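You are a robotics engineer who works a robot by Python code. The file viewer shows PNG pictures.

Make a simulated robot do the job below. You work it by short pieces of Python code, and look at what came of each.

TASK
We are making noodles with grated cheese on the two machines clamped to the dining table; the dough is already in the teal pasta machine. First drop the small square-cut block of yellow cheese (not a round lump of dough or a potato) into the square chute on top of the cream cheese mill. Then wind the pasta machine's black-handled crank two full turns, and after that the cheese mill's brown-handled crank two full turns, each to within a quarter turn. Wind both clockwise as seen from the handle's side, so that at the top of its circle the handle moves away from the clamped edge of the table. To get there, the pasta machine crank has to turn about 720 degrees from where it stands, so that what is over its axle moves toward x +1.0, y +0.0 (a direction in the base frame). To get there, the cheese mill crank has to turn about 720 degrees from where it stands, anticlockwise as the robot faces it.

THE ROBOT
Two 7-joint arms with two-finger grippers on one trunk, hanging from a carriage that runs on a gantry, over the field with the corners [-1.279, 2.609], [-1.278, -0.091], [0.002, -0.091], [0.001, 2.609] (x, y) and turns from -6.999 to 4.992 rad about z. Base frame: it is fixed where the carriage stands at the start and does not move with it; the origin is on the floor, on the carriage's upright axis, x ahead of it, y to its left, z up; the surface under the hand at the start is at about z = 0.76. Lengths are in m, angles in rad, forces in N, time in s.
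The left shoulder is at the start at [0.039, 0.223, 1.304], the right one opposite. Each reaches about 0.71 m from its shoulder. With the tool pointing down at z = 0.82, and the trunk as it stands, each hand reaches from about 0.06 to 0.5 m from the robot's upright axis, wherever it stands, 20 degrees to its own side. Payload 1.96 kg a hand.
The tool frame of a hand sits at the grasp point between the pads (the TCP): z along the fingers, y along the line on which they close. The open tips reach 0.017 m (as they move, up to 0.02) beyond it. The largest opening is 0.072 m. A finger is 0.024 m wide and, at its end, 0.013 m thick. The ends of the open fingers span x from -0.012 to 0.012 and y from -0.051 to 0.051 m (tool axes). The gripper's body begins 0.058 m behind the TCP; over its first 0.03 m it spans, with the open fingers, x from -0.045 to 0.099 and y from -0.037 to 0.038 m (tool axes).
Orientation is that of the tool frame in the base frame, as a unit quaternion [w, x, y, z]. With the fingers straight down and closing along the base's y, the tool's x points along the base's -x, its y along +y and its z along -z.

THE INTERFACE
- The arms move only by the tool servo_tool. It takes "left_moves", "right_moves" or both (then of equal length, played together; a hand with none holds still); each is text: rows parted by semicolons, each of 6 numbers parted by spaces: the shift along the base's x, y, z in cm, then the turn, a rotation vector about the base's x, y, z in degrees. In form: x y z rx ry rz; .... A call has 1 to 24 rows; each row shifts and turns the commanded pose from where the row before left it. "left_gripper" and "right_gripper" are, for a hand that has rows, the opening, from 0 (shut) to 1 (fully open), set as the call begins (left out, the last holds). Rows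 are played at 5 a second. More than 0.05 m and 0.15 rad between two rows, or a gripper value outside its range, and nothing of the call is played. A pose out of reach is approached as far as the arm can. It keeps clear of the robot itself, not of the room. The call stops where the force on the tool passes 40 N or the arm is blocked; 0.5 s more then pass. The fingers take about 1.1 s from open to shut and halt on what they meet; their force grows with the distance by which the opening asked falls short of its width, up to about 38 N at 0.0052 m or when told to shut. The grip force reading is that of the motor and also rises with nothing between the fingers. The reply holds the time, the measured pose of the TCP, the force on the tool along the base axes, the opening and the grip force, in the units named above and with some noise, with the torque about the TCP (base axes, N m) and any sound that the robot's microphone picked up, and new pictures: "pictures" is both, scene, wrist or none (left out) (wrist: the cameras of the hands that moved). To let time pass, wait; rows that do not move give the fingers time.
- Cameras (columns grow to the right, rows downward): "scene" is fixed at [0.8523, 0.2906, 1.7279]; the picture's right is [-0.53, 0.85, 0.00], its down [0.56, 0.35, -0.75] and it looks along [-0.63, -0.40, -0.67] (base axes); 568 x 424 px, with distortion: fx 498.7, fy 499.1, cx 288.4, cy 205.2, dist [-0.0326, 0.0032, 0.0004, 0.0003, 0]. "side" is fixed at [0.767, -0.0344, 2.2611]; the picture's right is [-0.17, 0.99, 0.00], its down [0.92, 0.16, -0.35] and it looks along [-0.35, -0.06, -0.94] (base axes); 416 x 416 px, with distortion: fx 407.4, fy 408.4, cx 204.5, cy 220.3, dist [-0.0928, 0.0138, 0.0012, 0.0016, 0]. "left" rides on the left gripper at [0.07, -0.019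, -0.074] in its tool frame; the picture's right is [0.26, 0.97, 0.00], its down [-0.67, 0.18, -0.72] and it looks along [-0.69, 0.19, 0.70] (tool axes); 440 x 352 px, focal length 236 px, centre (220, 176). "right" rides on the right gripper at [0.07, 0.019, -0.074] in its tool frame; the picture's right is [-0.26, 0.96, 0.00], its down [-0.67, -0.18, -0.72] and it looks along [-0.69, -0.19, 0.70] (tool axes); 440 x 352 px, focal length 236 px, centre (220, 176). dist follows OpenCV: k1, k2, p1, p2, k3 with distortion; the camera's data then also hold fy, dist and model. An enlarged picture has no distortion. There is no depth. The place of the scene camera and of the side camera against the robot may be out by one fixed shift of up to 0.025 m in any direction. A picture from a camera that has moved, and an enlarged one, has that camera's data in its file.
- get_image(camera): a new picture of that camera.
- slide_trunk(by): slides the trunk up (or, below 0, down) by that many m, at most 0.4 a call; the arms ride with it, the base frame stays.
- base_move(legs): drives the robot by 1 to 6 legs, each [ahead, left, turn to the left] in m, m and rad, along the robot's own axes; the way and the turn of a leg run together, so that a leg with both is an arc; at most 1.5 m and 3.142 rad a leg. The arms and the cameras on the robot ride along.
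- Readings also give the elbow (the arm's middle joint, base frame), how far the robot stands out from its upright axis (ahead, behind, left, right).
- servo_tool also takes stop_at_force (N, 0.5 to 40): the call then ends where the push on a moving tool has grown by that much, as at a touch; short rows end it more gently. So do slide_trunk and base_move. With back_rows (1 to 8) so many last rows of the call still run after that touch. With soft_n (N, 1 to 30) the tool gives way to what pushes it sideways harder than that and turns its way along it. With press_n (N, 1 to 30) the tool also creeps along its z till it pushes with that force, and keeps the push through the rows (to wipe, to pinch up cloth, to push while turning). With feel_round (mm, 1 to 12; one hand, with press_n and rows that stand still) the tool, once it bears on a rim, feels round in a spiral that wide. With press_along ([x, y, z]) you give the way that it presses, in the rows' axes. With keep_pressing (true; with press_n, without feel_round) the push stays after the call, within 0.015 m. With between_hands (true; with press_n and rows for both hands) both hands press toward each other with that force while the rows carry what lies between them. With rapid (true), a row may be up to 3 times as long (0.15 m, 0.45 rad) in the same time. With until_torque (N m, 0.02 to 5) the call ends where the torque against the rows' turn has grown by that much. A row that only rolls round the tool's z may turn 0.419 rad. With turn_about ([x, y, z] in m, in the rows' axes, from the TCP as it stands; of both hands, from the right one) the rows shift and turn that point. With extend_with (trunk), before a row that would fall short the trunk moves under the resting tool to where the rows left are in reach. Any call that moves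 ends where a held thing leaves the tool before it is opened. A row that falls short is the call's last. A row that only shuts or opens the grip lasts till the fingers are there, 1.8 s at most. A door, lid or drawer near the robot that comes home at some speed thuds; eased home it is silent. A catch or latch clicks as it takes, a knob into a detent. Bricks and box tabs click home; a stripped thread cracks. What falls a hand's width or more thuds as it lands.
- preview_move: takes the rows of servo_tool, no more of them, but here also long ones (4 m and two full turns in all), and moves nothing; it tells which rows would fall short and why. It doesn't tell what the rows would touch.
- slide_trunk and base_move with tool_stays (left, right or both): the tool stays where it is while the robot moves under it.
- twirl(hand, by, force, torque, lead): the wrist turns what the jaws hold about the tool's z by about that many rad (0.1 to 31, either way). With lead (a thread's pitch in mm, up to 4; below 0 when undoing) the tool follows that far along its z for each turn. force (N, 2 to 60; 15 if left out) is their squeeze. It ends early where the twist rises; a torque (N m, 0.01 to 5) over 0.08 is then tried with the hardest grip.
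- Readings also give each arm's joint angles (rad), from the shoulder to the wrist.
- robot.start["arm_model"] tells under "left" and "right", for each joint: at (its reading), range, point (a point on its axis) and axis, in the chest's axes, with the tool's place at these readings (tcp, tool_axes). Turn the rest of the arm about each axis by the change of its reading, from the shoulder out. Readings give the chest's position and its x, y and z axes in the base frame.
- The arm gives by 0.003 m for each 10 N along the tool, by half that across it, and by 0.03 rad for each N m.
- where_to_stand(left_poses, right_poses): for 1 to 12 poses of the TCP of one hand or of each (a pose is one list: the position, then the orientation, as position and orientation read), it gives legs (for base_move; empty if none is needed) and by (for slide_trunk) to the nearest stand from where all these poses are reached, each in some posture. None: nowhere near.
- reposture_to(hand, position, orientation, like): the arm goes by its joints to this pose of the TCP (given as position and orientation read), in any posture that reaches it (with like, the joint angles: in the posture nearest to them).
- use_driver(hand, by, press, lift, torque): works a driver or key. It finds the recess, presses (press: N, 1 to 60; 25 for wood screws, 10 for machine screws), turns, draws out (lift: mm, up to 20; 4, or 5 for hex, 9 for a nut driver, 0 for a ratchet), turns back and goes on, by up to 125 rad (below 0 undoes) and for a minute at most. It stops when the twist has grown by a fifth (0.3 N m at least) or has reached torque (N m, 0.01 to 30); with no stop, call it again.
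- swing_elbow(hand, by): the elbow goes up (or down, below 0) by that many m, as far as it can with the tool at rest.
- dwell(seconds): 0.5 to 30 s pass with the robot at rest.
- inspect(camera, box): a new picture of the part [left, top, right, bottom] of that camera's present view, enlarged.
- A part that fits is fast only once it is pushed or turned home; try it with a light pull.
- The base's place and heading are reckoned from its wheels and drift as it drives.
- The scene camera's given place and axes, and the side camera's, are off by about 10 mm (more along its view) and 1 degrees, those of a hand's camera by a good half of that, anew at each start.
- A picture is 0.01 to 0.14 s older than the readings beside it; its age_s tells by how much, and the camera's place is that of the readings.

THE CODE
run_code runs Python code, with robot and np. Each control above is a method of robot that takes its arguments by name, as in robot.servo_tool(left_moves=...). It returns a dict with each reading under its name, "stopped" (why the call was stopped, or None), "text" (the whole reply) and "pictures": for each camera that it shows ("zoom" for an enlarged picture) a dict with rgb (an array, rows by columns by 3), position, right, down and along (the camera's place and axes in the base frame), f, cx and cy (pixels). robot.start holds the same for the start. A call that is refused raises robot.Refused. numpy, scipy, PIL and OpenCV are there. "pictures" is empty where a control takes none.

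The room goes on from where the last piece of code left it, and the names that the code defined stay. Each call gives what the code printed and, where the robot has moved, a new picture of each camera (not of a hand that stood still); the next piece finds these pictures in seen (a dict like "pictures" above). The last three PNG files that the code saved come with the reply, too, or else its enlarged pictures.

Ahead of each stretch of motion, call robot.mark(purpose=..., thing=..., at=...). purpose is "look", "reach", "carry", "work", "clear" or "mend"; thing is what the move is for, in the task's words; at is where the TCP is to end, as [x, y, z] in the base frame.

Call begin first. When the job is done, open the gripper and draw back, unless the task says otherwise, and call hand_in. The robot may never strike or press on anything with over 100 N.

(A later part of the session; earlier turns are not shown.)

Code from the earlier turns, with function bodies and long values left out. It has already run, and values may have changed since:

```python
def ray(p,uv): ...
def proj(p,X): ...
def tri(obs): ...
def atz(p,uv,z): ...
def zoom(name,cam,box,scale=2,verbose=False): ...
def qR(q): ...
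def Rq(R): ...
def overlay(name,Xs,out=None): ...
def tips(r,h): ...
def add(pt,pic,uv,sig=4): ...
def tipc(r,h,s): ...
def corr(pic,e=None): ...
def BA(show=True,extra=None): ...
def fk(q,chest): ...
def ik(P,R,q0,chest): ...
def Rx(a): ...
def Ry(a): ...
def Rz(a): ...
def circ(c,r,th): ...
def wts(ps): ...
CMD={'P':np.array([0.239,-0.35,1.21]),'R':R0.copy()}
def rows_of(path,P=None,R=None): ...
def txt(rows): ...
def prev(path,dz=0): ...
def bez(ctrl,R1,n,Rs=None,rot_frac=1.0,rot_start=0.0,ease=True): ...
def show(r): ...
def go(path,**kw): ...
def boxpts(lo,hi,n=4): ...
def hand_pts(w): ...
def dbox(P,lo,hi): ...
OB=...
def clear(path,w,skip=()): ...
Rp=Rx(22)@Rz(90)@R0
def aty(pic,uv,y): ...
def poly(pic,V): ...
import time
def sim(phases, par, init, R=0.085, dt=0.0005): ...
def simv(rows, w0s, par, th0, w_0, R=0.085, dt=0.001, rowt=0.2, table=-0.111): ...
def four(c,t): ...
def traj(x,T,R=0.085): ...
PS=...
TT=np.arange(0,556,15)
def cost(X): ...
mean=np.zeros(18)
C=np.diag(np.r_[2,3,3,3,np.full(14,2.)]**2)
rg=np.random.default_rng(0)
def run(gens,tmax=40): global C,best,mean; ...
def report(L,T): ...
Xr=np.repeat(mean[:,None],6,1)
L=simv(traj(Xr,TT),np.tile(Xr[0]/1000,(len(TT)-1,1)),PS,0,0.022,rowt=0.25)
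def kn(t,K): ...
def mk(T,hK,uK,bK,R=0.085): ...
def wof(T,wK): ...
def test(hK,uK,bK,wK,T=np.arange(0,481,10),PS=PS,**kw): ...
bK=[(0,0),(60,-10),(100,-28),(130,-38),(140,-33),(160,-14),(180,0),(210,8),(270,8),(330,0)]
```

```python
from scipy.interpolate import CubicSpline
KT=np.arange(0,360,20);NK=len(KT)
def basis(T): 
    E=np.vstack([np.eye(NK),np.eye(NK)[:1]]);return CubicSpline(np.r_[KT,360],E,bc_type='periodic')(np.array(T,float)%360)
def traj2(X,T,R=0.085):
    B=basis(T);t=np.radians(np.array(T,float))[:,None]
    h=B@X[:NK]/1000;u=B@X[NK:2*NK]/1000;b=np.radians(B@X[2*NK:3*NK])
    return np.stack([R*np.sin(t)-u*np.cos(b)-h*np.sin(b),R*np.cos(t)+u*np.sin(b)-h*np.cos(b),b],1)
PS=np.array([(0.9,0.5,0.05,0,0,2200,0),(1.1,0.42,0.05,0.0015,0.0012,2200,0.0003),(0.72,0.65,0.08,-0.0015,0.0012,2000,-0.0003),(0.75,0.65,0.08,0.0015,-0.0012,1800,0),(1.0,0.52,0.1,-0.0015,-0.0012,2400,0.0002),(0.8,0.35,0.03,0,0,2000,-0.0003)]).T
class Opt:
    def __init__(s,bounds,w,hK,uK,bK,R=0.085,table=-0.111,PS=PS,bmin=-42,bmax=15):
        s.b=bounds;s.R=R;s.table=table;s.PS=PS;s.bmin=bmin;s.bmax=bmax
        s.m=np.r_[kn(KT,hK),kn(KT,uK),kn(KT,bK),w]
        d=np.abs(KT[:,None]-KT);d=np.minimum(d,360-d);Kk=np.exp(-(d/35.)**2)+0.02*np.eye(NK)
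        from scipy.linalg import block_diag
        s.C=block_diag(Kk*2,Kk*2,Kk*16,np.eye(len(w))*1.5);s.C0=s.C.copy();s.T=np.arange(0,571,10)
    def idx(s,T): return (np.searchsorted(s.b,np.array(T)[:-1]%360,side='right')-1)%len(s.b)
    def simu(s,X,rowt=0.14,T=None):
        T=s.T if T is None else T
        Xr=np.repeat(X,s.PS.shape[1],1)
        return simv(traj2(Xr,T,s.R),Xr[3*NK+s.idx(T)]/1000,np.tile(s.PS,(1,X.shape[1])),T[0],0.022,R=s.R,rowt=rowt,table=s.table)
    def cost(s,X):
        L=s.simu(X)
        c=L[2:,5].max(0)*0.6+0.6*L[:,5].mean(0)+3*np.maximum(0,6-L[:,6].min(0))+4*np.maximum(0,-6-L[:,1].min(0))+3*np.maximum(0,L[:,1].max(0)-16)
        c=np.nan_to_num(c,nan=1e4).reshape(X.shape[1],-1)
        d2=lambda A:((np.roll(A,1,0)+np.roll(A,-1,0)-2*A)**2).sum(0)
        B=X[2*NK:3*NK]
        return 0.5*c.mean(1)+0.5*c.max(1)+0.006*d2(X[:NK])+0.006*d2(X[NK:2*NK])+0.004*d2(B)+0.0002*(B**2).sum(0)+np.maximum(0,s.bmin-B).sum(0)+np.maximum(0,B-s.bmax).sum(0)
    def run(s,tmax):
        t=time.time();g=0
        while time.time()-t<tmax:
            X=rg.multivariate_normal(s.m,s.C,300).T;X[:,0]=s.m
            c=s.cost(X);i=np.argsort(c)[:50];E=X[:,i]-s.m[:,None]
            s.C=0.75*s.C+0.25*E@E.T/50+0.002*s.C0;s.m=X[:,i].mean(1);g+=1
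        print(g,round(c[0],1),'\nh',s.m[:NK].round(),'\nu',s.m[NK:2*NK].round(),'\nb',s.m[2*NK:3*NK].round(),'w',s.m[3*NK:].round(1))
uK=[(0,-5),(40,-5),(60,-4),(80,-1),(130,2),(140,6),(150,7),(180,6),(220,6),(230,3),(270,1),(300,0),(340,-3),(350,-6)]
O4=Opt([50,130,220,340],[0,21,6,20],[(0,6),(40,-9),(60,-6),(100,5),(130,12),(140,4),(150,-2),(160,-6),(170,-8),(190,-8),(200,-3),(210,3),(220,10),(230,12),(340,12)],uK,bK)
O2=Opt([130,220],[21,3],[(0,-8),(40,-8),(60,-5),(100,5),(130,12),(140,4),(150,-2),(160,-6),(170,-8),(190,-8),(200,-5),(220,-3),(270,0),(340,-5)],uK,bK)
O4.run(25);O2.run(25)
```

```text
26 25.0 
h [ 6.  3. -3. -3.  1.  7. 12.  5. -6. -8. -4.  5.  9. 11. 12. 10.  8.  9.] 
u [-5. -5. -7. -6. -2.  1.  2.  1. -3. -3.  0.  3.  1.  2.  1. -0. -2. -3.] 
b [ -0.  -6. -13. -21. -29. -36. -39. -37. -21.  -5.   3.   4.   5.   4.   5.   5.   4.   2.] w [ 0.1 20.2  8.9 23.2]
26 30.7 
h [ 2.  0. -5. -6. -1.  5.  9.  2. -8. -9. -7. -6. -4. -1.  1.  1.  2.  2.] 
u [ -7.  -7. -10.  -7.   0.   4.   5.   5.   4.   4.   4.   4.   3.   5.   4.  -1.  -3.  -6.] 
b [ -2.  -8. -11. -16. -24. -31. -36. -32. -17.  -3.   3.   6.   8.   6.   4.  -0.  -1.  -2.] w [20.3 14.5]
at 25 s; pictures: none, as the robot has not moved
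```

```python
import copy
O3=Opt([50,130,220],[0,20.3,14.5],uK,uK,bK);O3.m[:3*NK]=O2.m[:3*NK]
O2b=Opt([50,130],[0,17],uK,uK,bK);O2b.m[:3*NK]=O2.m[:3*NK]
O3.run(20);O2b.run(20);O4.run(15)
for O in (O2,O2b,O3,O4):
    L=O.simu(O.m[:,None],0.2);print(O.b,L[:,5].max(0).round(),L[:,5].mean(0).round(),L[:,6].min(0).round(),L[:,1].min(0).round(),L[:,1].max(0).round())
report(L,O4.T[1:])
```

```text
21 27.5 
h [ 3.  3. -1. -3.  2.  9. 13.  6. -7. -9. -7. -6. -5. -2. -1.  0.  1.  3.] 
u [-4. -5. -8. -7. -1.  1.  2. -0. -2. -0.  3.  6.  6.  7.  5.  1. -0. -2.] 
b [ -8. -13. -17. -22. -27. -32. -37. -35. -20.  -4.   4.   8.   7.   4.   1.  -0.  -3.  -6.] w [-3.1 19.9 16.4]
20 31.0 
h [  3.   4.  -0.  -1.   3.   7.  11.   4.  -7. -10.  -8.  -4.  -2.  -1.   2.   2.   2.   2.] 
u [-6. -5. -7. -6. -1.  4.  5.  3.  1.  0.  1.  4.  6.  9.  9.  3. -2. -6.] 
b [ -9. -12. -16. -20. -25. -28. -32. -30. -13.  -1.   4.   8.   8.   7.   3.  -2.  -4.  -7.] w [-0.  17.8]
15 23.9 
h [ 6.  3. -2. -2.  2.  7. 11.  6. -6. -8. -5.  3.  7. 10. 11. 11.  8.  9.] 
u [-5. -6. -8. -6. -1.  2.  2.  0. -5. -5. -3. -1.  1.  2.  2.  1. -2. -3.] 
b [ -2.  -6. -13. -20. -27. -35. -39. -38. -23.  -5.   4.   5.   6.   4.   3.   3.   1.  -0.] w [-0.1 20.   9.1 23.2]
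[130, 220] [23. 27. 22. 22. 27. 20.] [14. 15. 15. 15. 16. 10.] [8. 8. 9. 6. 7. 9.] [-6. -6. -7. -4. -4. -7.] [13. 13. 13. 15. 15. 12.]
[50, 130] [21. 27. 21. 24. 25. 17.] [14. 16. 15. 15. 16. 11.] [7. 6. 9. 6. 6. 8.] [-5. -6. -7. -6. -3. -5.] [14. 13. 12. 13. 15. 13.]
[50, 130, 220] [19. 22. 19. 21. 22. 16.] [12. 14. 14. 14. 14.  9.] [8. 8. 9. 6. 6. 9.] [-5. -6. -6. -5. -4. -7.] [13. 12. 13. 15. 14. 12.]
[50, 130, 220, 340] [16. 19. 17. 16. 18. 13.] [11. 13. 13. 13. 13.  8.] [8. 8. 9. 6. 6. 9.] [-5. -5. -6. -5. -5. -6.] [13. 15. 12. 14. 15. 13.]
10 th 8..11 h 3..7 w 24 Fmax [7. 7. 9. 9. 8. 5.] F0 [-7. -2.] clr 165 g [3. 3. 4. 4. 3. 2.]
20 th 18..22 h 1..4 w 24 Fmax [ 7.  8.  9. 10.  8.  5.] F0 [-8. -2.] clr 163 g [3. 4. 4. 4. 3. 3.]
30 th 29..32 h -1..2 w 24 Fmax [ 9. 11.  9. 11.  8.  7.] F0 [-9. -4.] clr 158 g [5. 5. 4. 5. 4. 4.]
40 th 39..42 h -4..-0 w 24 Fmax [11. 14. 11. 12. 10.  9.] F0 [-12.  -4.] clr 151 g [6. 7. 5. 6. 5. 5.]
50 th 49..52 h -5..-3 w 24 Fmax [11. 15. 11. 13. 10.  9.] F0 [-12.  -1.] clr 142 g [6. 8. 5. 6. 4. 5.]
60 th 58..60 h -5..-3 w 18 Fmax [16. 19. 14. 16. 15. 13.] F0 [-15.   5.] clr 132 g [38. 38. 38. 38. 38. 38.]
70 th 67..69 h -3..-0 w 17 Fmax [16. 19. 14. 16. 15. 13.] F0 [-10.   8.] clr 117 g [38. 38. 38. 38. 38. 38.]
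80 th 77..79 h -0..2 w 16 Fmax [13. 16. 12. 14. 13. 10.] F0 [-4. 10.] clr 100 g [38. 38. 38. 38. 38. 38.]
90 th 87..89 h 2..5 w 15 Fmax [11. 13. 12. 12. 13.  9.] F0 [-0. 11.] clr 82 g [38. 38. 38. 38. 38. 38.]
100 th 98..99 h 5..8 w 13 Fmax [11. 12. 12. 12. 13.  8.] F0 [ 2. 10.] clr 65 g [38. 38. 38. 38. 38. 38.]
110 th 108..110 h 7..10 w 12 Fmax [11. 12. 12. 12. 13.  8.] F0 [ 1. 11.] clr 49 g [38. 38. 38. 38. 38. 38.]
120 th 117..119 h 9..12 w 10 Fmax [11. 12. 12. 12. 13.  9.] F0 [ 3. 11.] clr 35 g [38. 38. 38. 38. 38. 38.]
130 th 126..128 h 10..13 w 9 Fmax [12. 12. 14. 12. 14.  9.] F0 [9. 7.] clr 23 g [38. 38. 38. 38. 38. 38.]
140 th 134..137 h 10..14 w 20 Fmax [15. 13. 17. 14. 18. 10.] F0 [14. -3.] clr 8 g [-0.  2. -2. -4. -0. -3.]
150 th 142..146 h 3..8 w 21 Fmax [15. 16. 17. 16. 18.  9.] F0 [12. -4.] clr 6 g [4. 4. 5. 5. 5. 3.]
160 th 151..155 h -3..2 w 21 Fmax [13. 14. 15. 16. 15.  8.] F0 [11. -6.] clr 6 g [5. 5. 6. 6. 5. 3.]
170 th 160..164 h -6..-1 w 21 Fmax [13. 14. 14. 15. 15.  8.] F0 [10. -8.] clr 6 g [5. 5. 6. 6. 6. 3.]
180 th 171..175 h -6..-2 w 21 Fmax [13. 15. 14. 15. 15.  8.] F0 [ 8. -8.] clr 6 g [5. 6. 6. 6. 5. 3.]
190 th 182..185 h -6..-3 w 21 Fmax [12. 15. 14. 15. 14.  8.] F0 [ 7. -8.] clr 6 g [4. 7. 6. 6. 5. 3.]
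200 th 193..196 h -5..-2 w 20 Fmax [11. 13. 13. 14. 13.  7.] F0 [ 6. -6.] clr 7 g [4. 5. 5. 5. 4. 3.]
210 th 204..207 h -3..-0 w 20 Fmax [ 9. 10. 11. 12. 10.  5.] F0 [ 6. -2.] clr 8 g [3. 3. 5. 4. 4. 2.]
220 th 214..217 h -1..2 w 20 Fmax [ 7.  6.  9. 10.  8.  7.] F0 [8. 1.] clr 11 g [4. 3. 5. 4. 4. 3.]
230 th 223..226 h 0..3 w 16 Fmax [13. 12. 13. 13. 14. 11.] F0 [13. -3.] clr 17 g [38. 38. 38. 38. 38. 38.]
240 th 233..236 h 2..5 w 15 Fmax [13. 12. 14. 13. 15. 11.] F0 [11. -6.] clr 24 g [38. 38. 38. 35. 38. 38.]
250 th 244..246 h 4..7 w 14 Fmax [13. 13. 14. 13. 15. 10.] F0 [10. -8.] clr 34 g [35. 38. 32. 29. 32. 33.]
260 th 255..256 h 6..9 w 13 Fmax [13. 13. 14. 13. 14. 10.] F0 [ 8. -9.] clr 46 g [29. 36. 26. 23. 26. 27.]
270 th 266..267 h 8..11 w 12 Fmax [12. 13. 14. 12. 14.  9.] F0 [  5. -10.] clr 59 g [23. 30. 21. 17. 20. 21.]
280 th 276..277 h 10..12 w 11 Fmax [11. 13. 13. 12. 13.  9.] F0 [  1. -11.] clr 73 g [17. 23. 15. 14. 14. 15.]
290 th 284..289 h 10..15 w 11 Fmax [11. 12. 13. 12. 13.  8.] F0 [-8. -6.] clr 87 g [10. 16. 11. 17.  7.  8.]
300 th 294..301 h 9..15 w 10 Fmax [ 9. 10. 12. 14. 12.  7.] F0 [-5. -5.] clr 101 g [ 8.  9. 14. 22.  6.  6.]
310 th 305..312 h 8..15 w 11 Fmax [10. 11. 13. 15. 12.  7.] F0 [ -3. -10.] clr 116 g [12.  8. 19. 21.  9.  9.]
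320 th 316..322 h 8..14 w 11 Fmax [11. 13. 13. 14. 13.  8.] F0 [ -6. -10.] clr 130 g [14. 10. 21. 19. 14. 10.]
330 th 327..331 h 8..13 w 11 Fmax [11. 13. 13. 13. 13.  8.] F0 [-7. -9.] clr 142 g [15. 14. 20. 17. 16. 11.]
340 th 337..341 h 9..12 w 11 Fmax [11. 14. 13. 13. 13.  8.] F0 [-9. -8.] clr 151 g [15. 16. 19. 15. 16. 11.]
350 th 347..351 h 6..9 w 23 Fmax [11. 13. 12. 12. 12.  8.] F0 [-6. -3.] clr 158 g [-3. -4. -1. -3. -3. -5.]
360 th 357..361 h 4..7 w 24 Fmax [7. 7. 9. 9. 7. 5.] F0 [-6. -2.] clr 164 g [3. 2. 4. 4. 3. 2.]
370 th 368..371 h 2..5 w 24 Fmax [ 7.  8. 10.  9.  8.  5.] F0 [-7. -1.] clr 167 g [3. 3. 4. 4. 3. 2.]
380 th 379..382 h 0..2 w 24 Fmax [ 7.  9. 10.  9.  8.  5.] F0 [-7. -0.] clr 164 g [3. 4. 4. 4. 3. 2.]
390 th 389..392 h -2..-0 w 24 Fmax [ 8. 12.  9. 10.  8.  7.] F0 [-9. -3.] clr 159 g [4. 6. 4. 5. 3. 3.]
400 th 400..402 h -4..-3 w 24 Fmax [11. 15. 10. 11.  9.  9.] F0 [-11.  -3.] clr 152 g [6. 8. 5. 6. 4. 5.]
410 th 409..412 h -5..-5 w 24 Fmax [11. 15. 11. 12. 10.  9.] F0 [-12.  -1.] clr 143 g [6. 8. 5. 6. 4. 5.]
420 th 418..420 h -5..-4 w 19 Fmax [16. 19. 14. 16. 14. 13.] F0 [-15.   5.] clr 132 g [38. 38. 38. 38. 38. 38.]
430 th 427..429 h -3..-2 w 18 Fmax [15. 19. 14. 16. 14. 13.] F0 [-10.   8.] clr 116 g [38. 38. 38. 38. 38. 38.]
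440 th 437..439 h -0..1 w 16 Fmax [13. 16. 12. 14. 13. 10.] F0 [-5. 10.] clr 99 g [38. 38. 38. 38. 38. 38.]
450 th 447..449 h 2..3 w 15 Fmax [11. 13. 12. 12. 12.  9.] F0 [-1. 11.] clr 82 g [38. 38. 38. 38. 38. 38.]
460 th 458..460 h 5..6 w 14 Fmax [11. 11. 12. 12. 13.  8.] F0 [ 1. 11.] clr 65 g [38. 38. 38. 38. 38. 38.]
470 th 468..470 h 7..8 w 12 Fmax [11. 12. 12. 12. 12.  9.] F0 [ 0. 11.] clr 49 g [38. 38. 38. 38. 38. 38.]
480 th 478..480 h 9..10 w 11 Fmax [11. 12. 12. 13. 12.  9.] F0 [ 2. 11.] clr 35 g [38. 38. 38. 38. 38. 38.]
490 th 486..489 h 11..12 w 9 Fmax [11. 12. 14. 12. 13.  9.] F0 [8. 8.] clr 23 g [38. 38. 38. 38. 38. 38.]
500 th 495..497 h 10..12 w 20 Fmax [14. 14. 17. 12. 17.  9.] F0 [14. -3.] clr 8 g [ 0.  1. -2. -0.  1. -2.]
510 th 502..506 h 3..8 w 21 Fmax [15. 16. 17. 16. 18.  9.] F0 [12. -4.] clr 6 g [4. 4. 5. 5. 5. 3.]
520 th 511..515 h -3..2 w 21 Fmax [13. 14. 15. 16. 15.  8.] F0 [11. -6.] clr 6 g [5. 5. 6. 6. 5. 3.]
530 th 520..524 h -6..-1 w 21 Fmax [13. 14. 14. 15. 15.  8.] F0 [10. -8.] clr 6 g [5. 5. 6. 6. 6. 3.]
540 th 531..535 h -6..-2 w 21 Fmax [13. 15. 14. 15. 15.  8.] F0 [ 8. -8.] clr 6 g [5. 6. 6. 6. 5. 3.]
550 th 542..545 h -6..-3 w 21 Fmax [12. 15. 14. 15. 14.  8.] F0 [ 7. -8.] clr 6 g [4. 7. 6. 6. 5. 3.]
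560 th 553..556 h -5..-2 w 20 Fmax [11. 13. 13. 14. 13.  7.] F0 [ 6. -6.] clr 7 g [4. 5. 5. 5. 4. 3.]
570 th 564..567 h -3..-0 w 20 Fmax [ 9. 10. 11. 12. 10.  5.] F0 [ 6. -2.] clr 8 g [3. 3. 5. 4. 4. 2.]
at 25 s; pictures: none, as the robot has not moved
```

```python
AXP=np.array([0.3472,-0.123,0.8725])
def plan(O,AX,T,Rbase,R=None,b0=0):
    q=traj2(O.m[:,None],np.array(T,float)-b0,R or O.R)[:,:,0]
    return [(AX+Ry(b0)@np.array([x,0,z]),Ry(b0+np.degrees(b))@Rbase) for x,z,b in q]
OB['table']=([.2,-2,0],[1.5,.3,.761])
print(clear(plan(O4,AXP,np.arange(0,360,10),Rp),0.02,skip=('phandle',)))
pv=prev(plan(O4,AXP,np.arange(105,470,20),Rp));print(pv)
b=np.radians(-36);hp_=circ(AXP,0.085,103.5)
tgt=hp_-0.006*np.array([np.sin(b),0,np.cos(b)])
print(tgt)
if pv.startswith('every'):
    robot.mark(purpose='mend',thing="pasta machine's black-handled crank",at=[float(v) for v in tgt])
    path=[]
    for k in np.linspace(0,1,6):
        bb=b*k;hh=0.0145+(0.006-0.0145)*k
        path.append((hp_-hh*np.array([np.sin(bb),0,np.cos(bb)]),Ry(np.degrees(bb))@Rp))
    r=go(path,right_gripper=0.020/0.072)
    zoom('r_p7','right',[110,60,310,220]);zoom('s_p7','scene',[180,285,290,368])
```

```text
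{'fing-pasta': 0.042, 'body-pasta': 0.041, 'body-paxle': 0.018, 'fing-table': 0.006, 'cam-bowl': 0.024, 'cam-table': 0.031, 'fing-paxle': 0.049}
every row is in reach
[ 0.43337815 -0.123       0.84780304]
t 26.5 stop None P [0.4335, -0.123, 0.8488] cmd [ 0.4334 -0.123   0.8478] rotErr [-0.   0.   0.3] F [0.1, 0.2, 0.2] M [0.01, -0.01, 0.0] w 0.0202 g 0.0
   right_joint angles: [2.051, -0.187, -0.136, 1.936, -0.567, 0.522, -1.651]
   right_elbow: [0.2808, -0.1787, 1.2376]
   right joints allow a turn about the tool's z of: [5.411, -1.396]
   chest position: [-0.0012, 0.0, 1.1427]
at 27 s; pictures: scene, right, left, side, r_p7.png, s_p7.png
```

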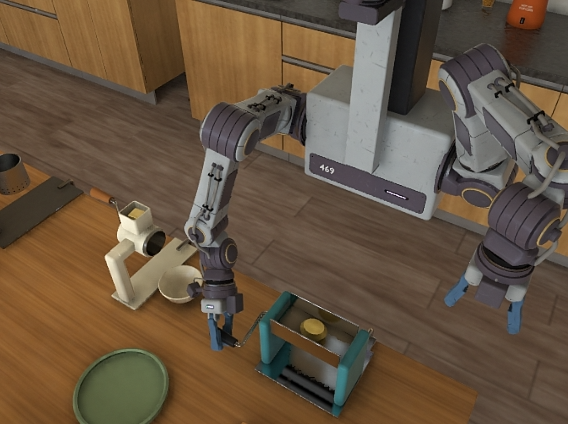

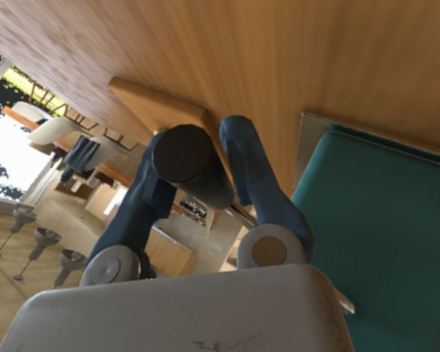

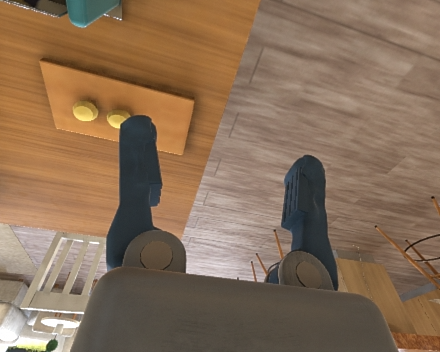

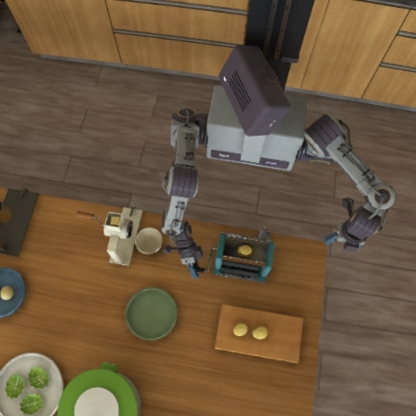

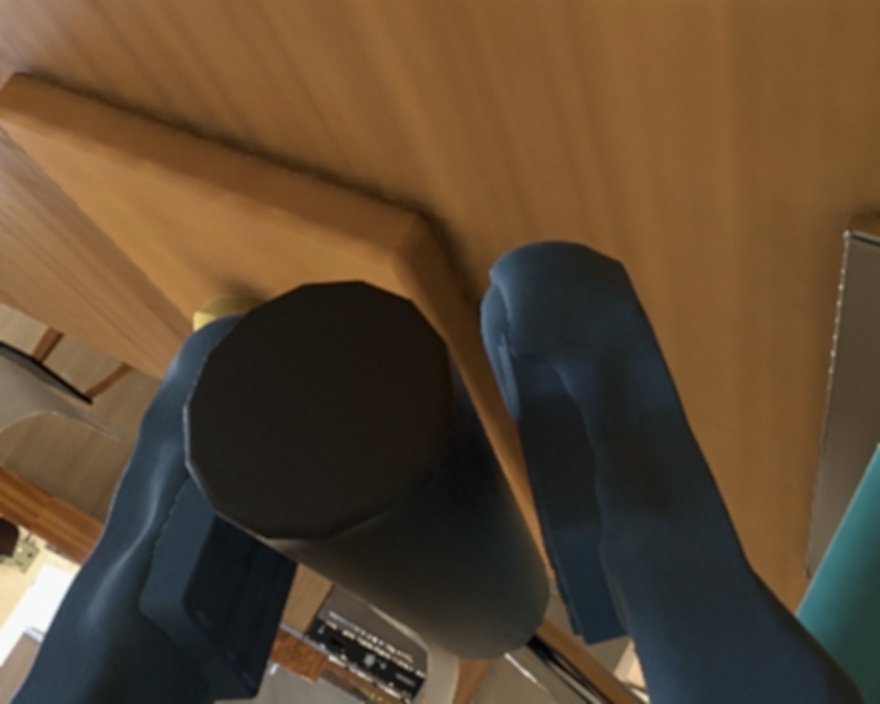

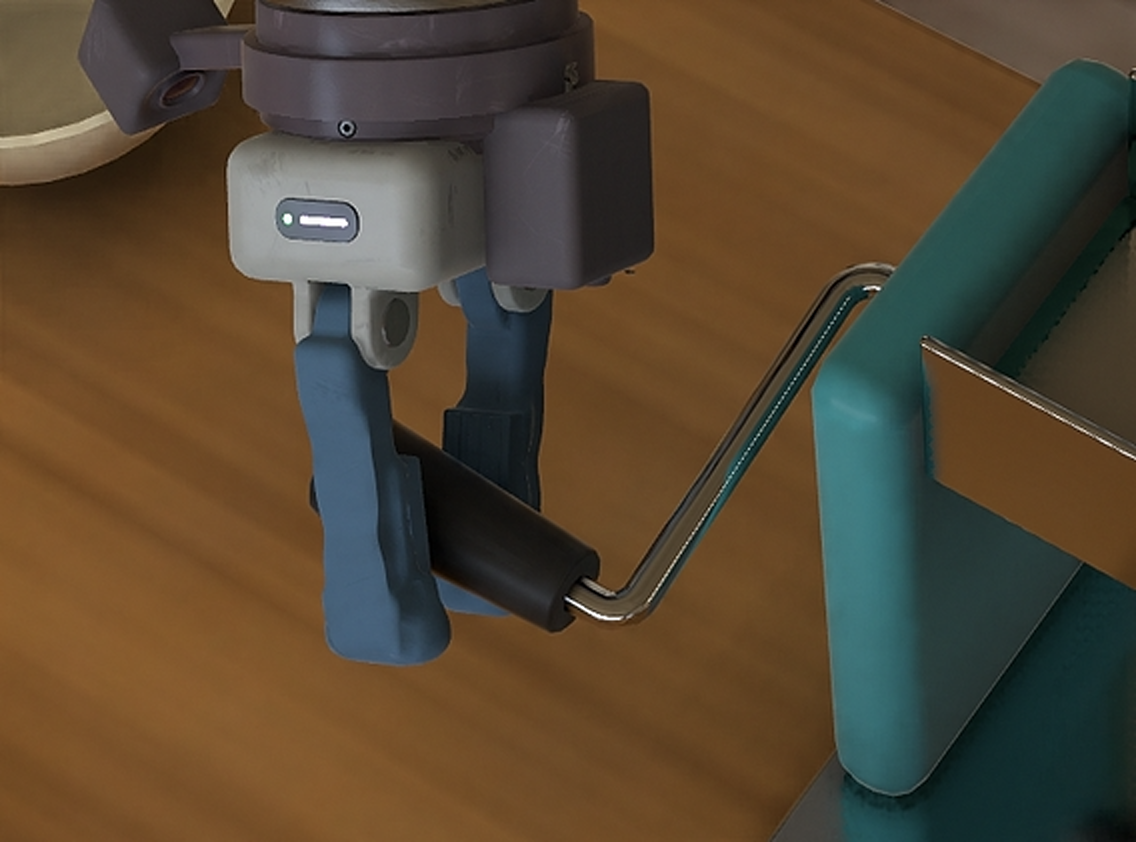

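```python
robot.mark(purpose='work',thing="pasta machine's black-handled crank",at=[0.347,-0.123,0.955])
def ok(r,lim=25): return r['stopped'] is None and np.linalg.norm(r['right_wrist_force'])<lim
here=lambda:[(CMD['P'].copy(),CMD['R'].copy())]
r=go(here()+plan(O4,AXP,[110,120,130],Rp),right_gripper=0.0)
TB=[136,143,149,155,161,168,175,183,191,200,210,220]
if ok(r) and r['right_gripper_width']>0.005:
    r=go(here()+plan(O4,AXP,TB,Rp),right_gripper=0.020/0.072)
zoom('r_p8','right',[110,60,310,220]);zoom('s_p8','scene',[190,265,320,362])
```

```text
t 28.5 stop None P [0.4213, -0.1231, 0.8134] cmd [ 0.4177 -0.123   0.809 ] rotErr [0.4 0.8 0.1] F [4.7, -0.4, 8.9] M [0.19, 0.46, 0.11] w 0.0088 g 37.7
   right_joint angles: [1.901, -0.176, -0.14, 1.906, -0.593, 0.674, -1.73]
   right_elbow: [0.2924, -0.1815, 1.2035]
   right joints allow a turn about the tool's z of: [5.76, -1.396]
   chest position: [0.0005, -0.0009, 1.1426]
t 33.0 stop None P [0.2993, -0.1231, 0.8058] cmd [ 0.2928 -0.123   0.8042] rotErr [ 0.2 -0.7 -0.3] F [7.0, 1.5, -0.9] M [0.05, -0.05, -0.06] w 0.0203 g 3.5
   right_joint angles: [2.019, -0.124, -0.073, 2.026, -0.513, -0.042, -1.463]
   right_elbow: [0.284, -0.1931, 1.2313]
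   right joints allow a turn about the tool's z of: [4.887, -1.571]
   chest position: [0.0011, 0.0009, 1.1439]
at 33 s; pictures: scene, right, side, r_p8.png, s_p8.png
```

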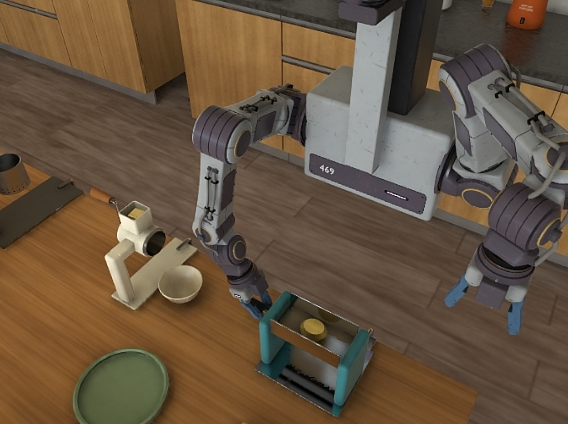

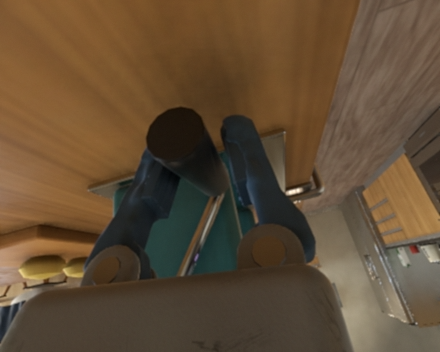

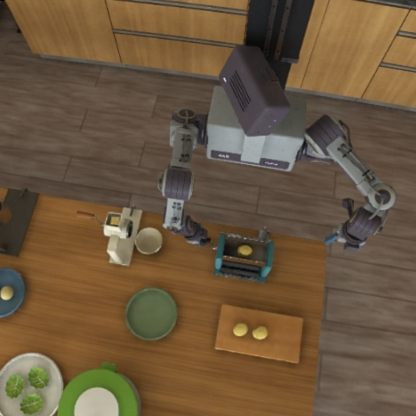

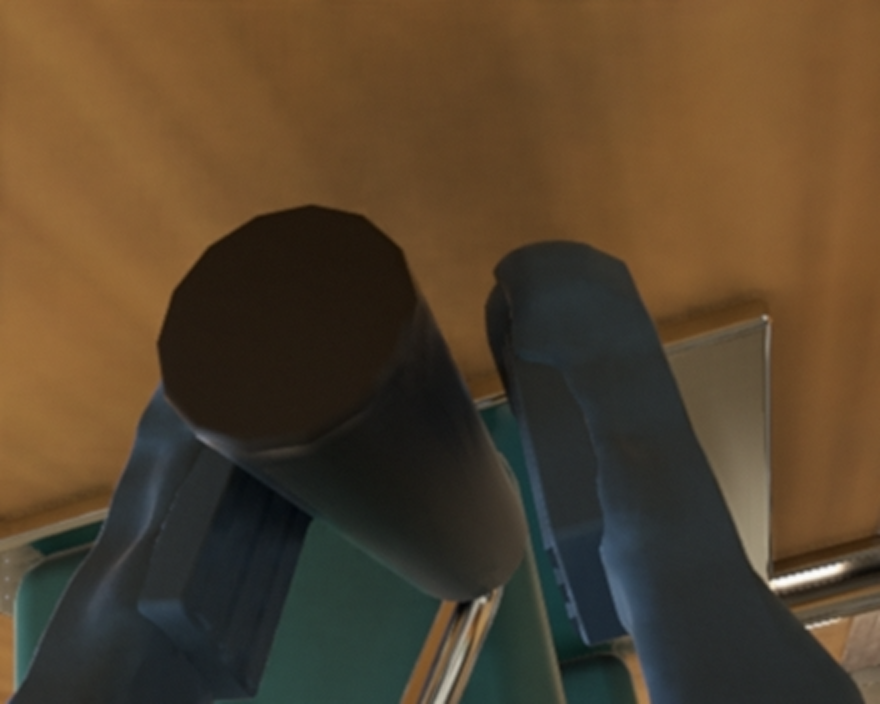

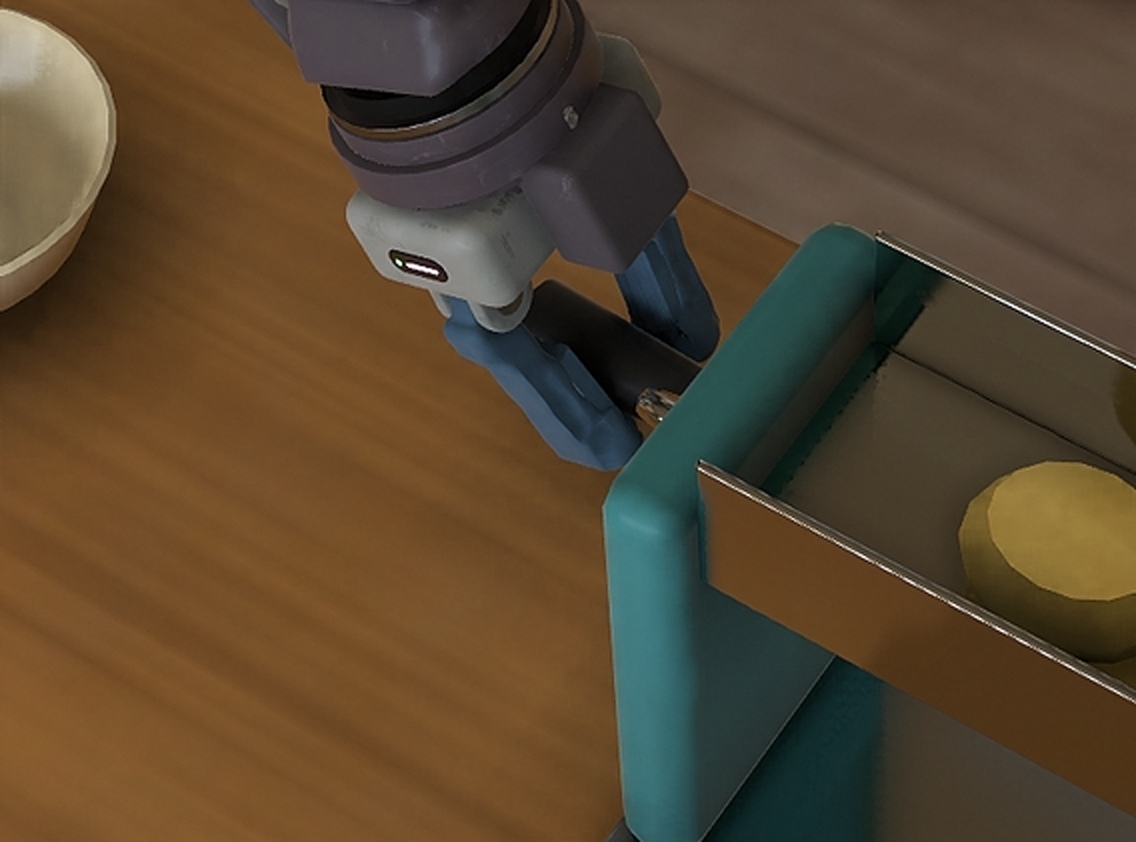

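```python
r=go(plan(O4,AXP,[223]+list(range(230,341,10)),Rp),right_gripper=0.009/0.072)
zoom('r_p9','right',[110,60,310,220])
```

```text
t 36.5 stop None P [0.3167, -0.1226, 0.9423] cmd [ 0.3209 -0.123   0.9438] rotErr [0.  0.6 0.2] F [-7.2, 0.5, -2.9] M [0.07, 0.09, 0.13] w 0.0105 g 10.8
   right_joint angles: [2.564, -0.126, -0.063, 2.225, -0.548, -0.29, -1.382]
   right_elbow: [0.2031, -0.1884, 1.3447]
   right joints allow a turn about the tool's z of: [4.538, -1.571]
   chest position: [-0.0017, -0.0006, 1.1432]
at 37 s; pictures: scene, right, side, r_p9.png
```

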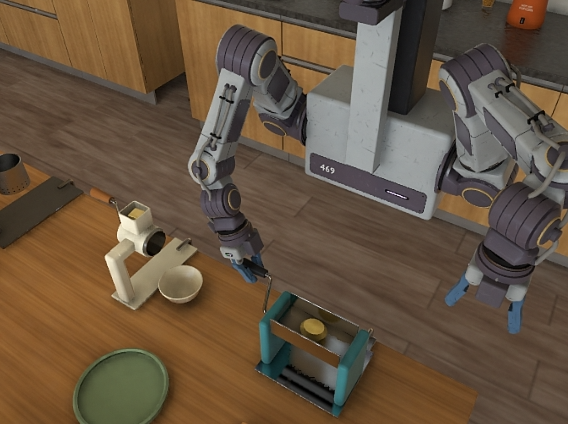

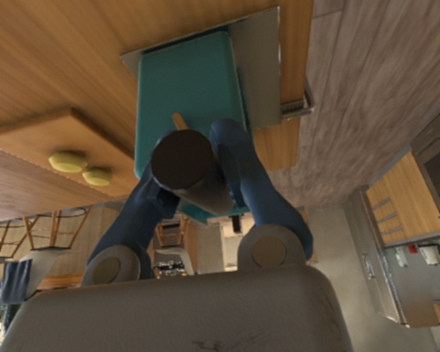

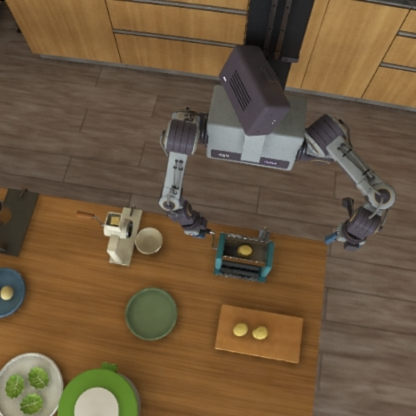

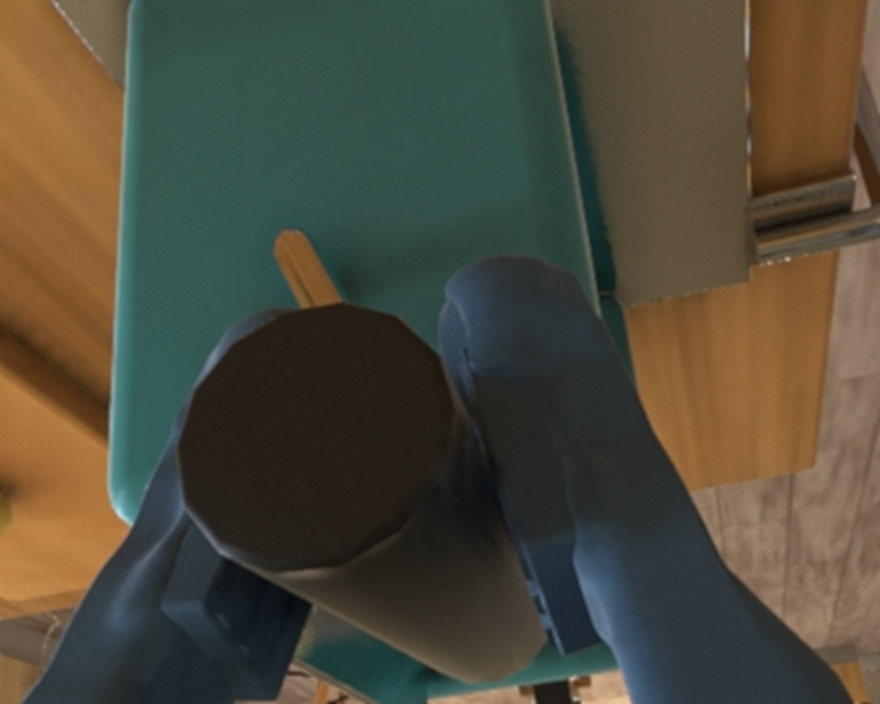

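```python
def wind(steps):
    for path,w,hold,(lo,hi) in steps:
        r=go((here() if hold else [])+path,right_gripper=w/0.072)
        if not(ok(r) and lo<=r['right_gripper_width']<=hi): print('HALT');break
    return r
last=plan(O4,AXP,[583]+list(range(590,701,10)),Rp)+[(p-[0,0,d],R) for (p,R),d in zip(plan(O4,AXP,[711,721],Rp),(0.0015,0.003))]
r=wind([(plan(O4,AXP,range(350,411,10),Rp),0.023,False,(0.02,0.026)),
        (plan(O4,AXP,range(420,491,10),Rp),0.0,True,(0.006,0.014)),
        (plan(O4,AXP,np.array(TB)+360,Rp),0.020,True,(0.018,0.023)),
        (last,0.009,False,(0.008,0.016))])
zoom('r_p10','right',[110,60,310,220]);zoom('s_p10','scene',[195,225,325,322])
```

```text
t 38.4 stop None P [0.4139, -0.1225, 0.9315] cmd [ 0.4187 -0.123   0.9315] rotErr [0.  1.  0.2] F [-10.0, 0.9, 0.9] M [-0.02, 0.1, 0.0] w 0.0245 g 3.9
   right_joint angles: [2.405, -0.12, -0.072, 1.958, -0.511, -0.136, -1.428]
   right_elbow: [0.2334, -0.1915, 1.3169]
   right joints allow a turn about the tool's z of: [4.887, -1.571]
   chest position: [-0.002, -0.0008, 1.1433]
t 41.4 stop None P [0.4289, -0.1218, 0.8129] cmd [ 0.4177 -0.123   0.809 ] rotErr [ 0.2  0.7 -0. ] F [18.0, 2.5, 3.2] M [0.13, 0.7, -0.02] w 0.0047 g 36.8
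   right_joint angles: [1.906, -0.113, -0.08, 1.892, -0.536, 0.641, -1.763]
   right_elbow: [0.2919, -0.1934, 1.2022]
   right joints allow a turn about the tool's z of: [5.76, -1.396]
   chest position: [0.0032, 0.0003, 1.1438]
HALT
at 41 s; pictures: scene, right, left, side, r_p10.png, s_p10.png
```

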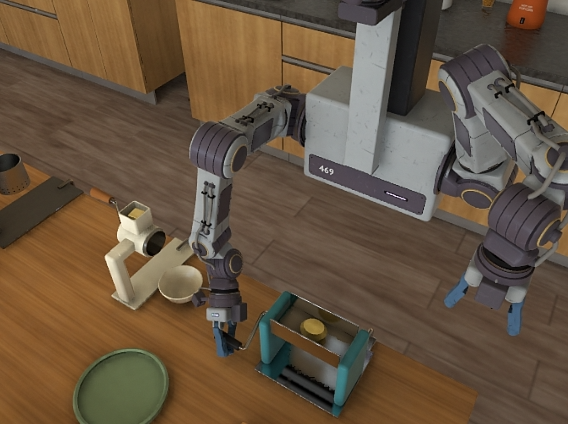

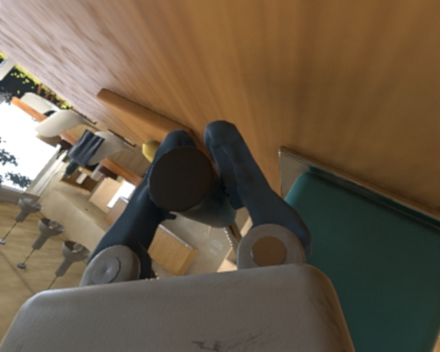

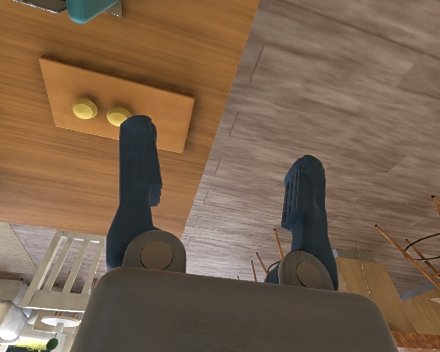

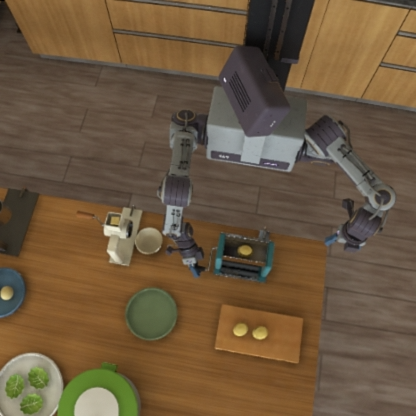

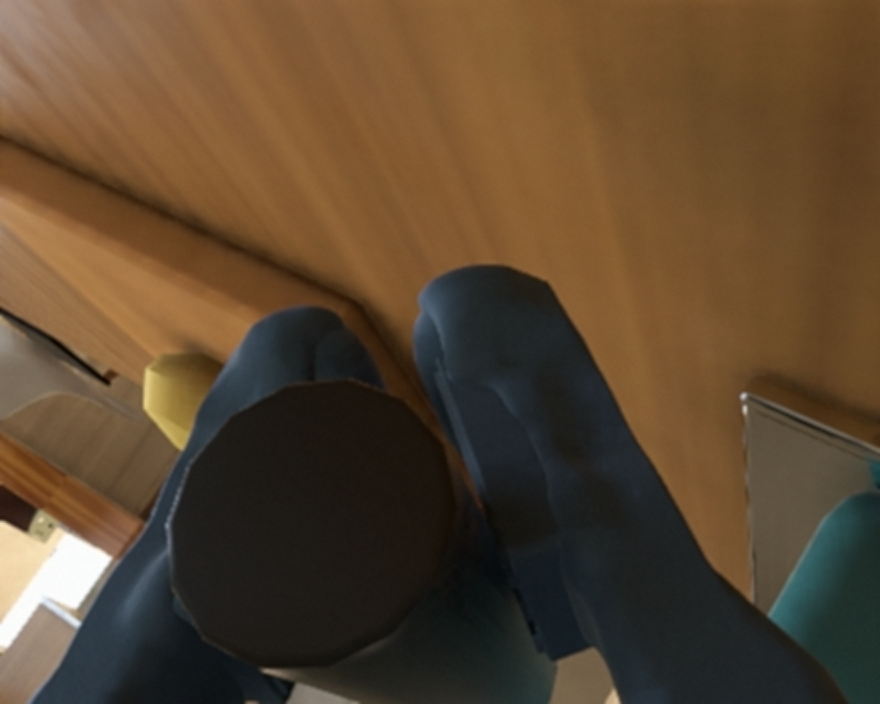

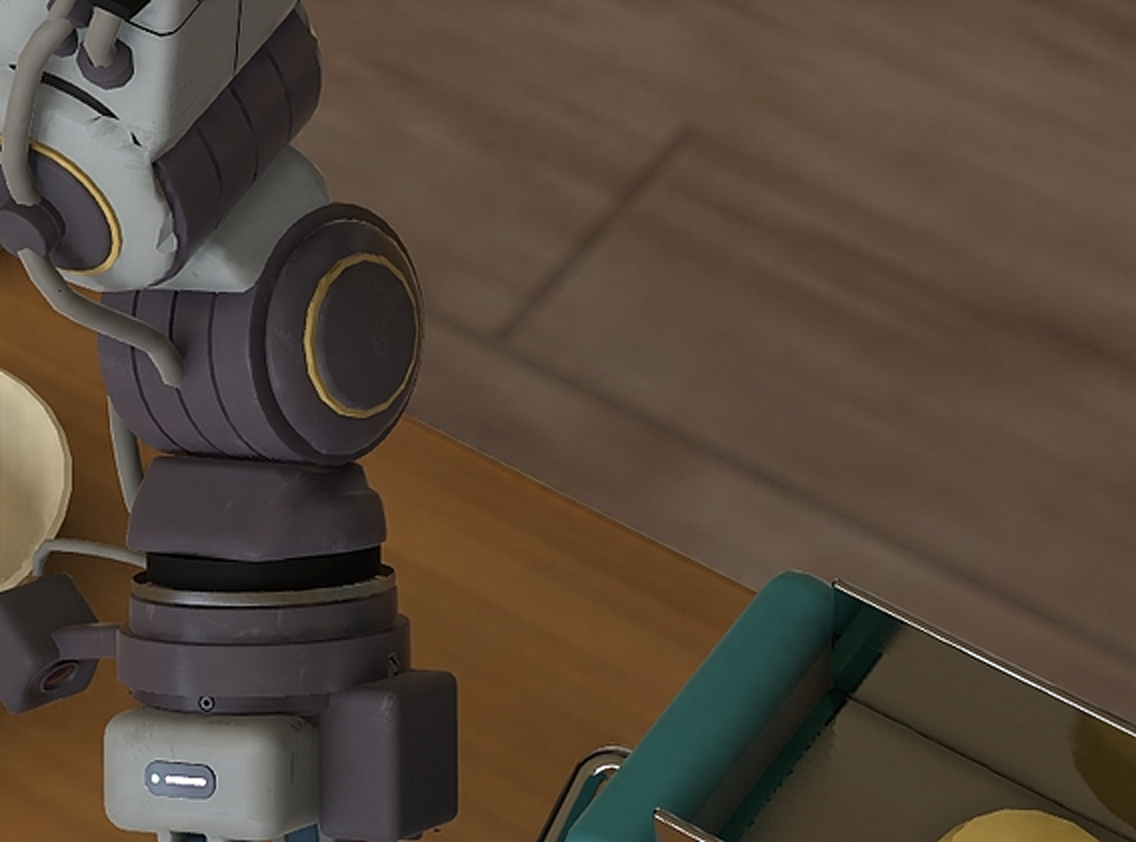

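```python
poly('r_p10',[(350,379),(404,401),(442,447),(291,384),(232,414),(189,464),(168,524),(174,589),(207,641),(262,666),(327,665),(389,635)])
X=aty('r_p10',(313,521),-0.148);print(X,np.degrees(np.arctan2(X[0]-AXP[0],X[2]-AXP[2])))
T=np.array([130,130]+TB)
rows=np.repeat(traj2(O4.m[:,None],T),6,2);rows[0,0]+=0.010;rows[0,1]+=0.003
L=simv(rows,np.full((len(T)-1,6),0.020),PS,123,0.008);report(L,T[1:])
```

```text
r_p10 [0.4182 0.8265 0.0116] [ 162. -172. -146.  137.  111.   85.   60.   32.    6.  -20.  -44.  -69.]
[ 0.41742575 -0.148       0.82650987] 123.2203805837539
130 th 125..127 h 14..18 w 20 Fmax [14. 14. 14. 12. 16. 10.] F0 [16. -3.] clr 16 g [-2. -2. -1. -2. -2. -3.]
136 th 129..132 h 12..18 w 21 Fmax [17. 20. 18. 17. 20. 11.] F0 [15. -3.] clr 10 g [4. 4. 5. 5. 5. 3.]
143 th 136..140 h 8..14 w 21 Fmax [16. 20. 17. 18. 19. 10.] F0 [13. -3.] clr 7 g [4. 4. 5. 5. 4. 3.]
149 th 142..145 h 4..9 w 21 Fmax [13. 15. 15. 16. 16.  8.] F0 [12. -4.] clr 7 g [4. 4. 5. 5. 4. 3.]
155 th 147..151 h -1..4 w 21 Fmax [12. 14. 14. 15. 14.  8.] F0 [11. -5.] clr 6 g [4. 4. 5. 5. 5. 3.]
161 th 152..156 h -4..1 w 21 Fmax [12. 13. 14. 15. 14.  8.] F0 [11. -6.] clr 7 g [5. 5. 6. 6. 5. 3.]
168 th 159..163 h -6..-1 w 21 Fmax [12. 13. 14. 15. 14.  8.] F0 [10. -7.] clr 6 g [5. 5. 6. 6. 5. 3.]
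175 th 166..170 h -6..-2 w 21 Fmax [12. 15. 14. 15. 14.  8.] F0 [ 9. -8.] clr 6 g [5. 6. 6. 6. 5. 3.]
183 th 174..178 h -6..-3 w 21 Fmax [12. 15. 14. 15. 14.  8.] F0 [ 8. -8.] clr 6 g [5. 6. 6. 6. 5. 3.]
191 th 183..187 h -6..-3 w 21 Fmax [12. 14. 13. 14. 14.  7.] F0 [ 6. -8.] clr 6 g [4. 7. 5. 6. 5. 3.]
200 th 193..197 h -5..-2 w 21 Fmax [11. 13. 12. 13. 12.  7.] F0 [ 6. -6.] clr 7 g [4. 5. 5. 5. 4. 3.]
210 th 204..207 h -3..-0 w 20 Fmax [ 9. 10. 11. 12. 10.  6.] F0 [ 6. -2.] clr 8 g [3. 3. 5. 4. 4. 2.]
220 th 214..217 h -1..2 w 20 Fmax [ 7.  6.  9. 10.  8.  7.] F0 [8. 1.] clr 11 g [4. 3. 5. 4. 4. 3.]
at 41 s; pictures: none, as the robot has not moved
```

```python
r=wind([(plan(O4,AXP,np.array(TB)+360,Rp),0.020,True,(0.018,0.023)),
        (last,0.009,False,(0.008,0.016))])
zoom('r_p11','right',[110,60,310,220]);zoom('s_p11','scene',[195,225,325,322])
```

```text
t 46.3 stop None P [0.2977, -0.1231, 0.8058] cmd [ 0.2928 -0.123   0.8042] rotErr [-0.  -0.3  0.1] F [6.4, 0.6, -1.2] M [0.03, -0.08, -0.04] w 0.0207 g 4.2
   right_joint angles: [2.023, -0.129, -0.075, 2.026, -0.513, -0.049, -1.463]
   right_elbow: [0.2854, -0.1917, 1.2307]
   right joints allow a turn about the tool's z of: [4.887, -1.571]
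   chest position: [0.0, 0.001, 1.143]
t 49.9 stop None P [0.3472, -0.1222, 0.951] cmd [ 0.3538 -0.123   0.949 ] rotErr [-0.1  0.8  0.2] F [-9.7, 1.8, -4.0] M [-0.07, 0.25, 0.05] w 0.0113 g 17.5
   right_joint angles: [2.539, -0.112, -0.066, 2.105, -0.55, -0.347, -1.354]
   right_elbow: [0.2091, -0.1944, 1.341]
   right joints allow a turn about the tool's z of: [4.538, -1.745]
   chest position: [-0.0025, -0.0, 1.144]
at 50 s; pictures: scene, right, left, side, r_p11.png, s_p11.png
```

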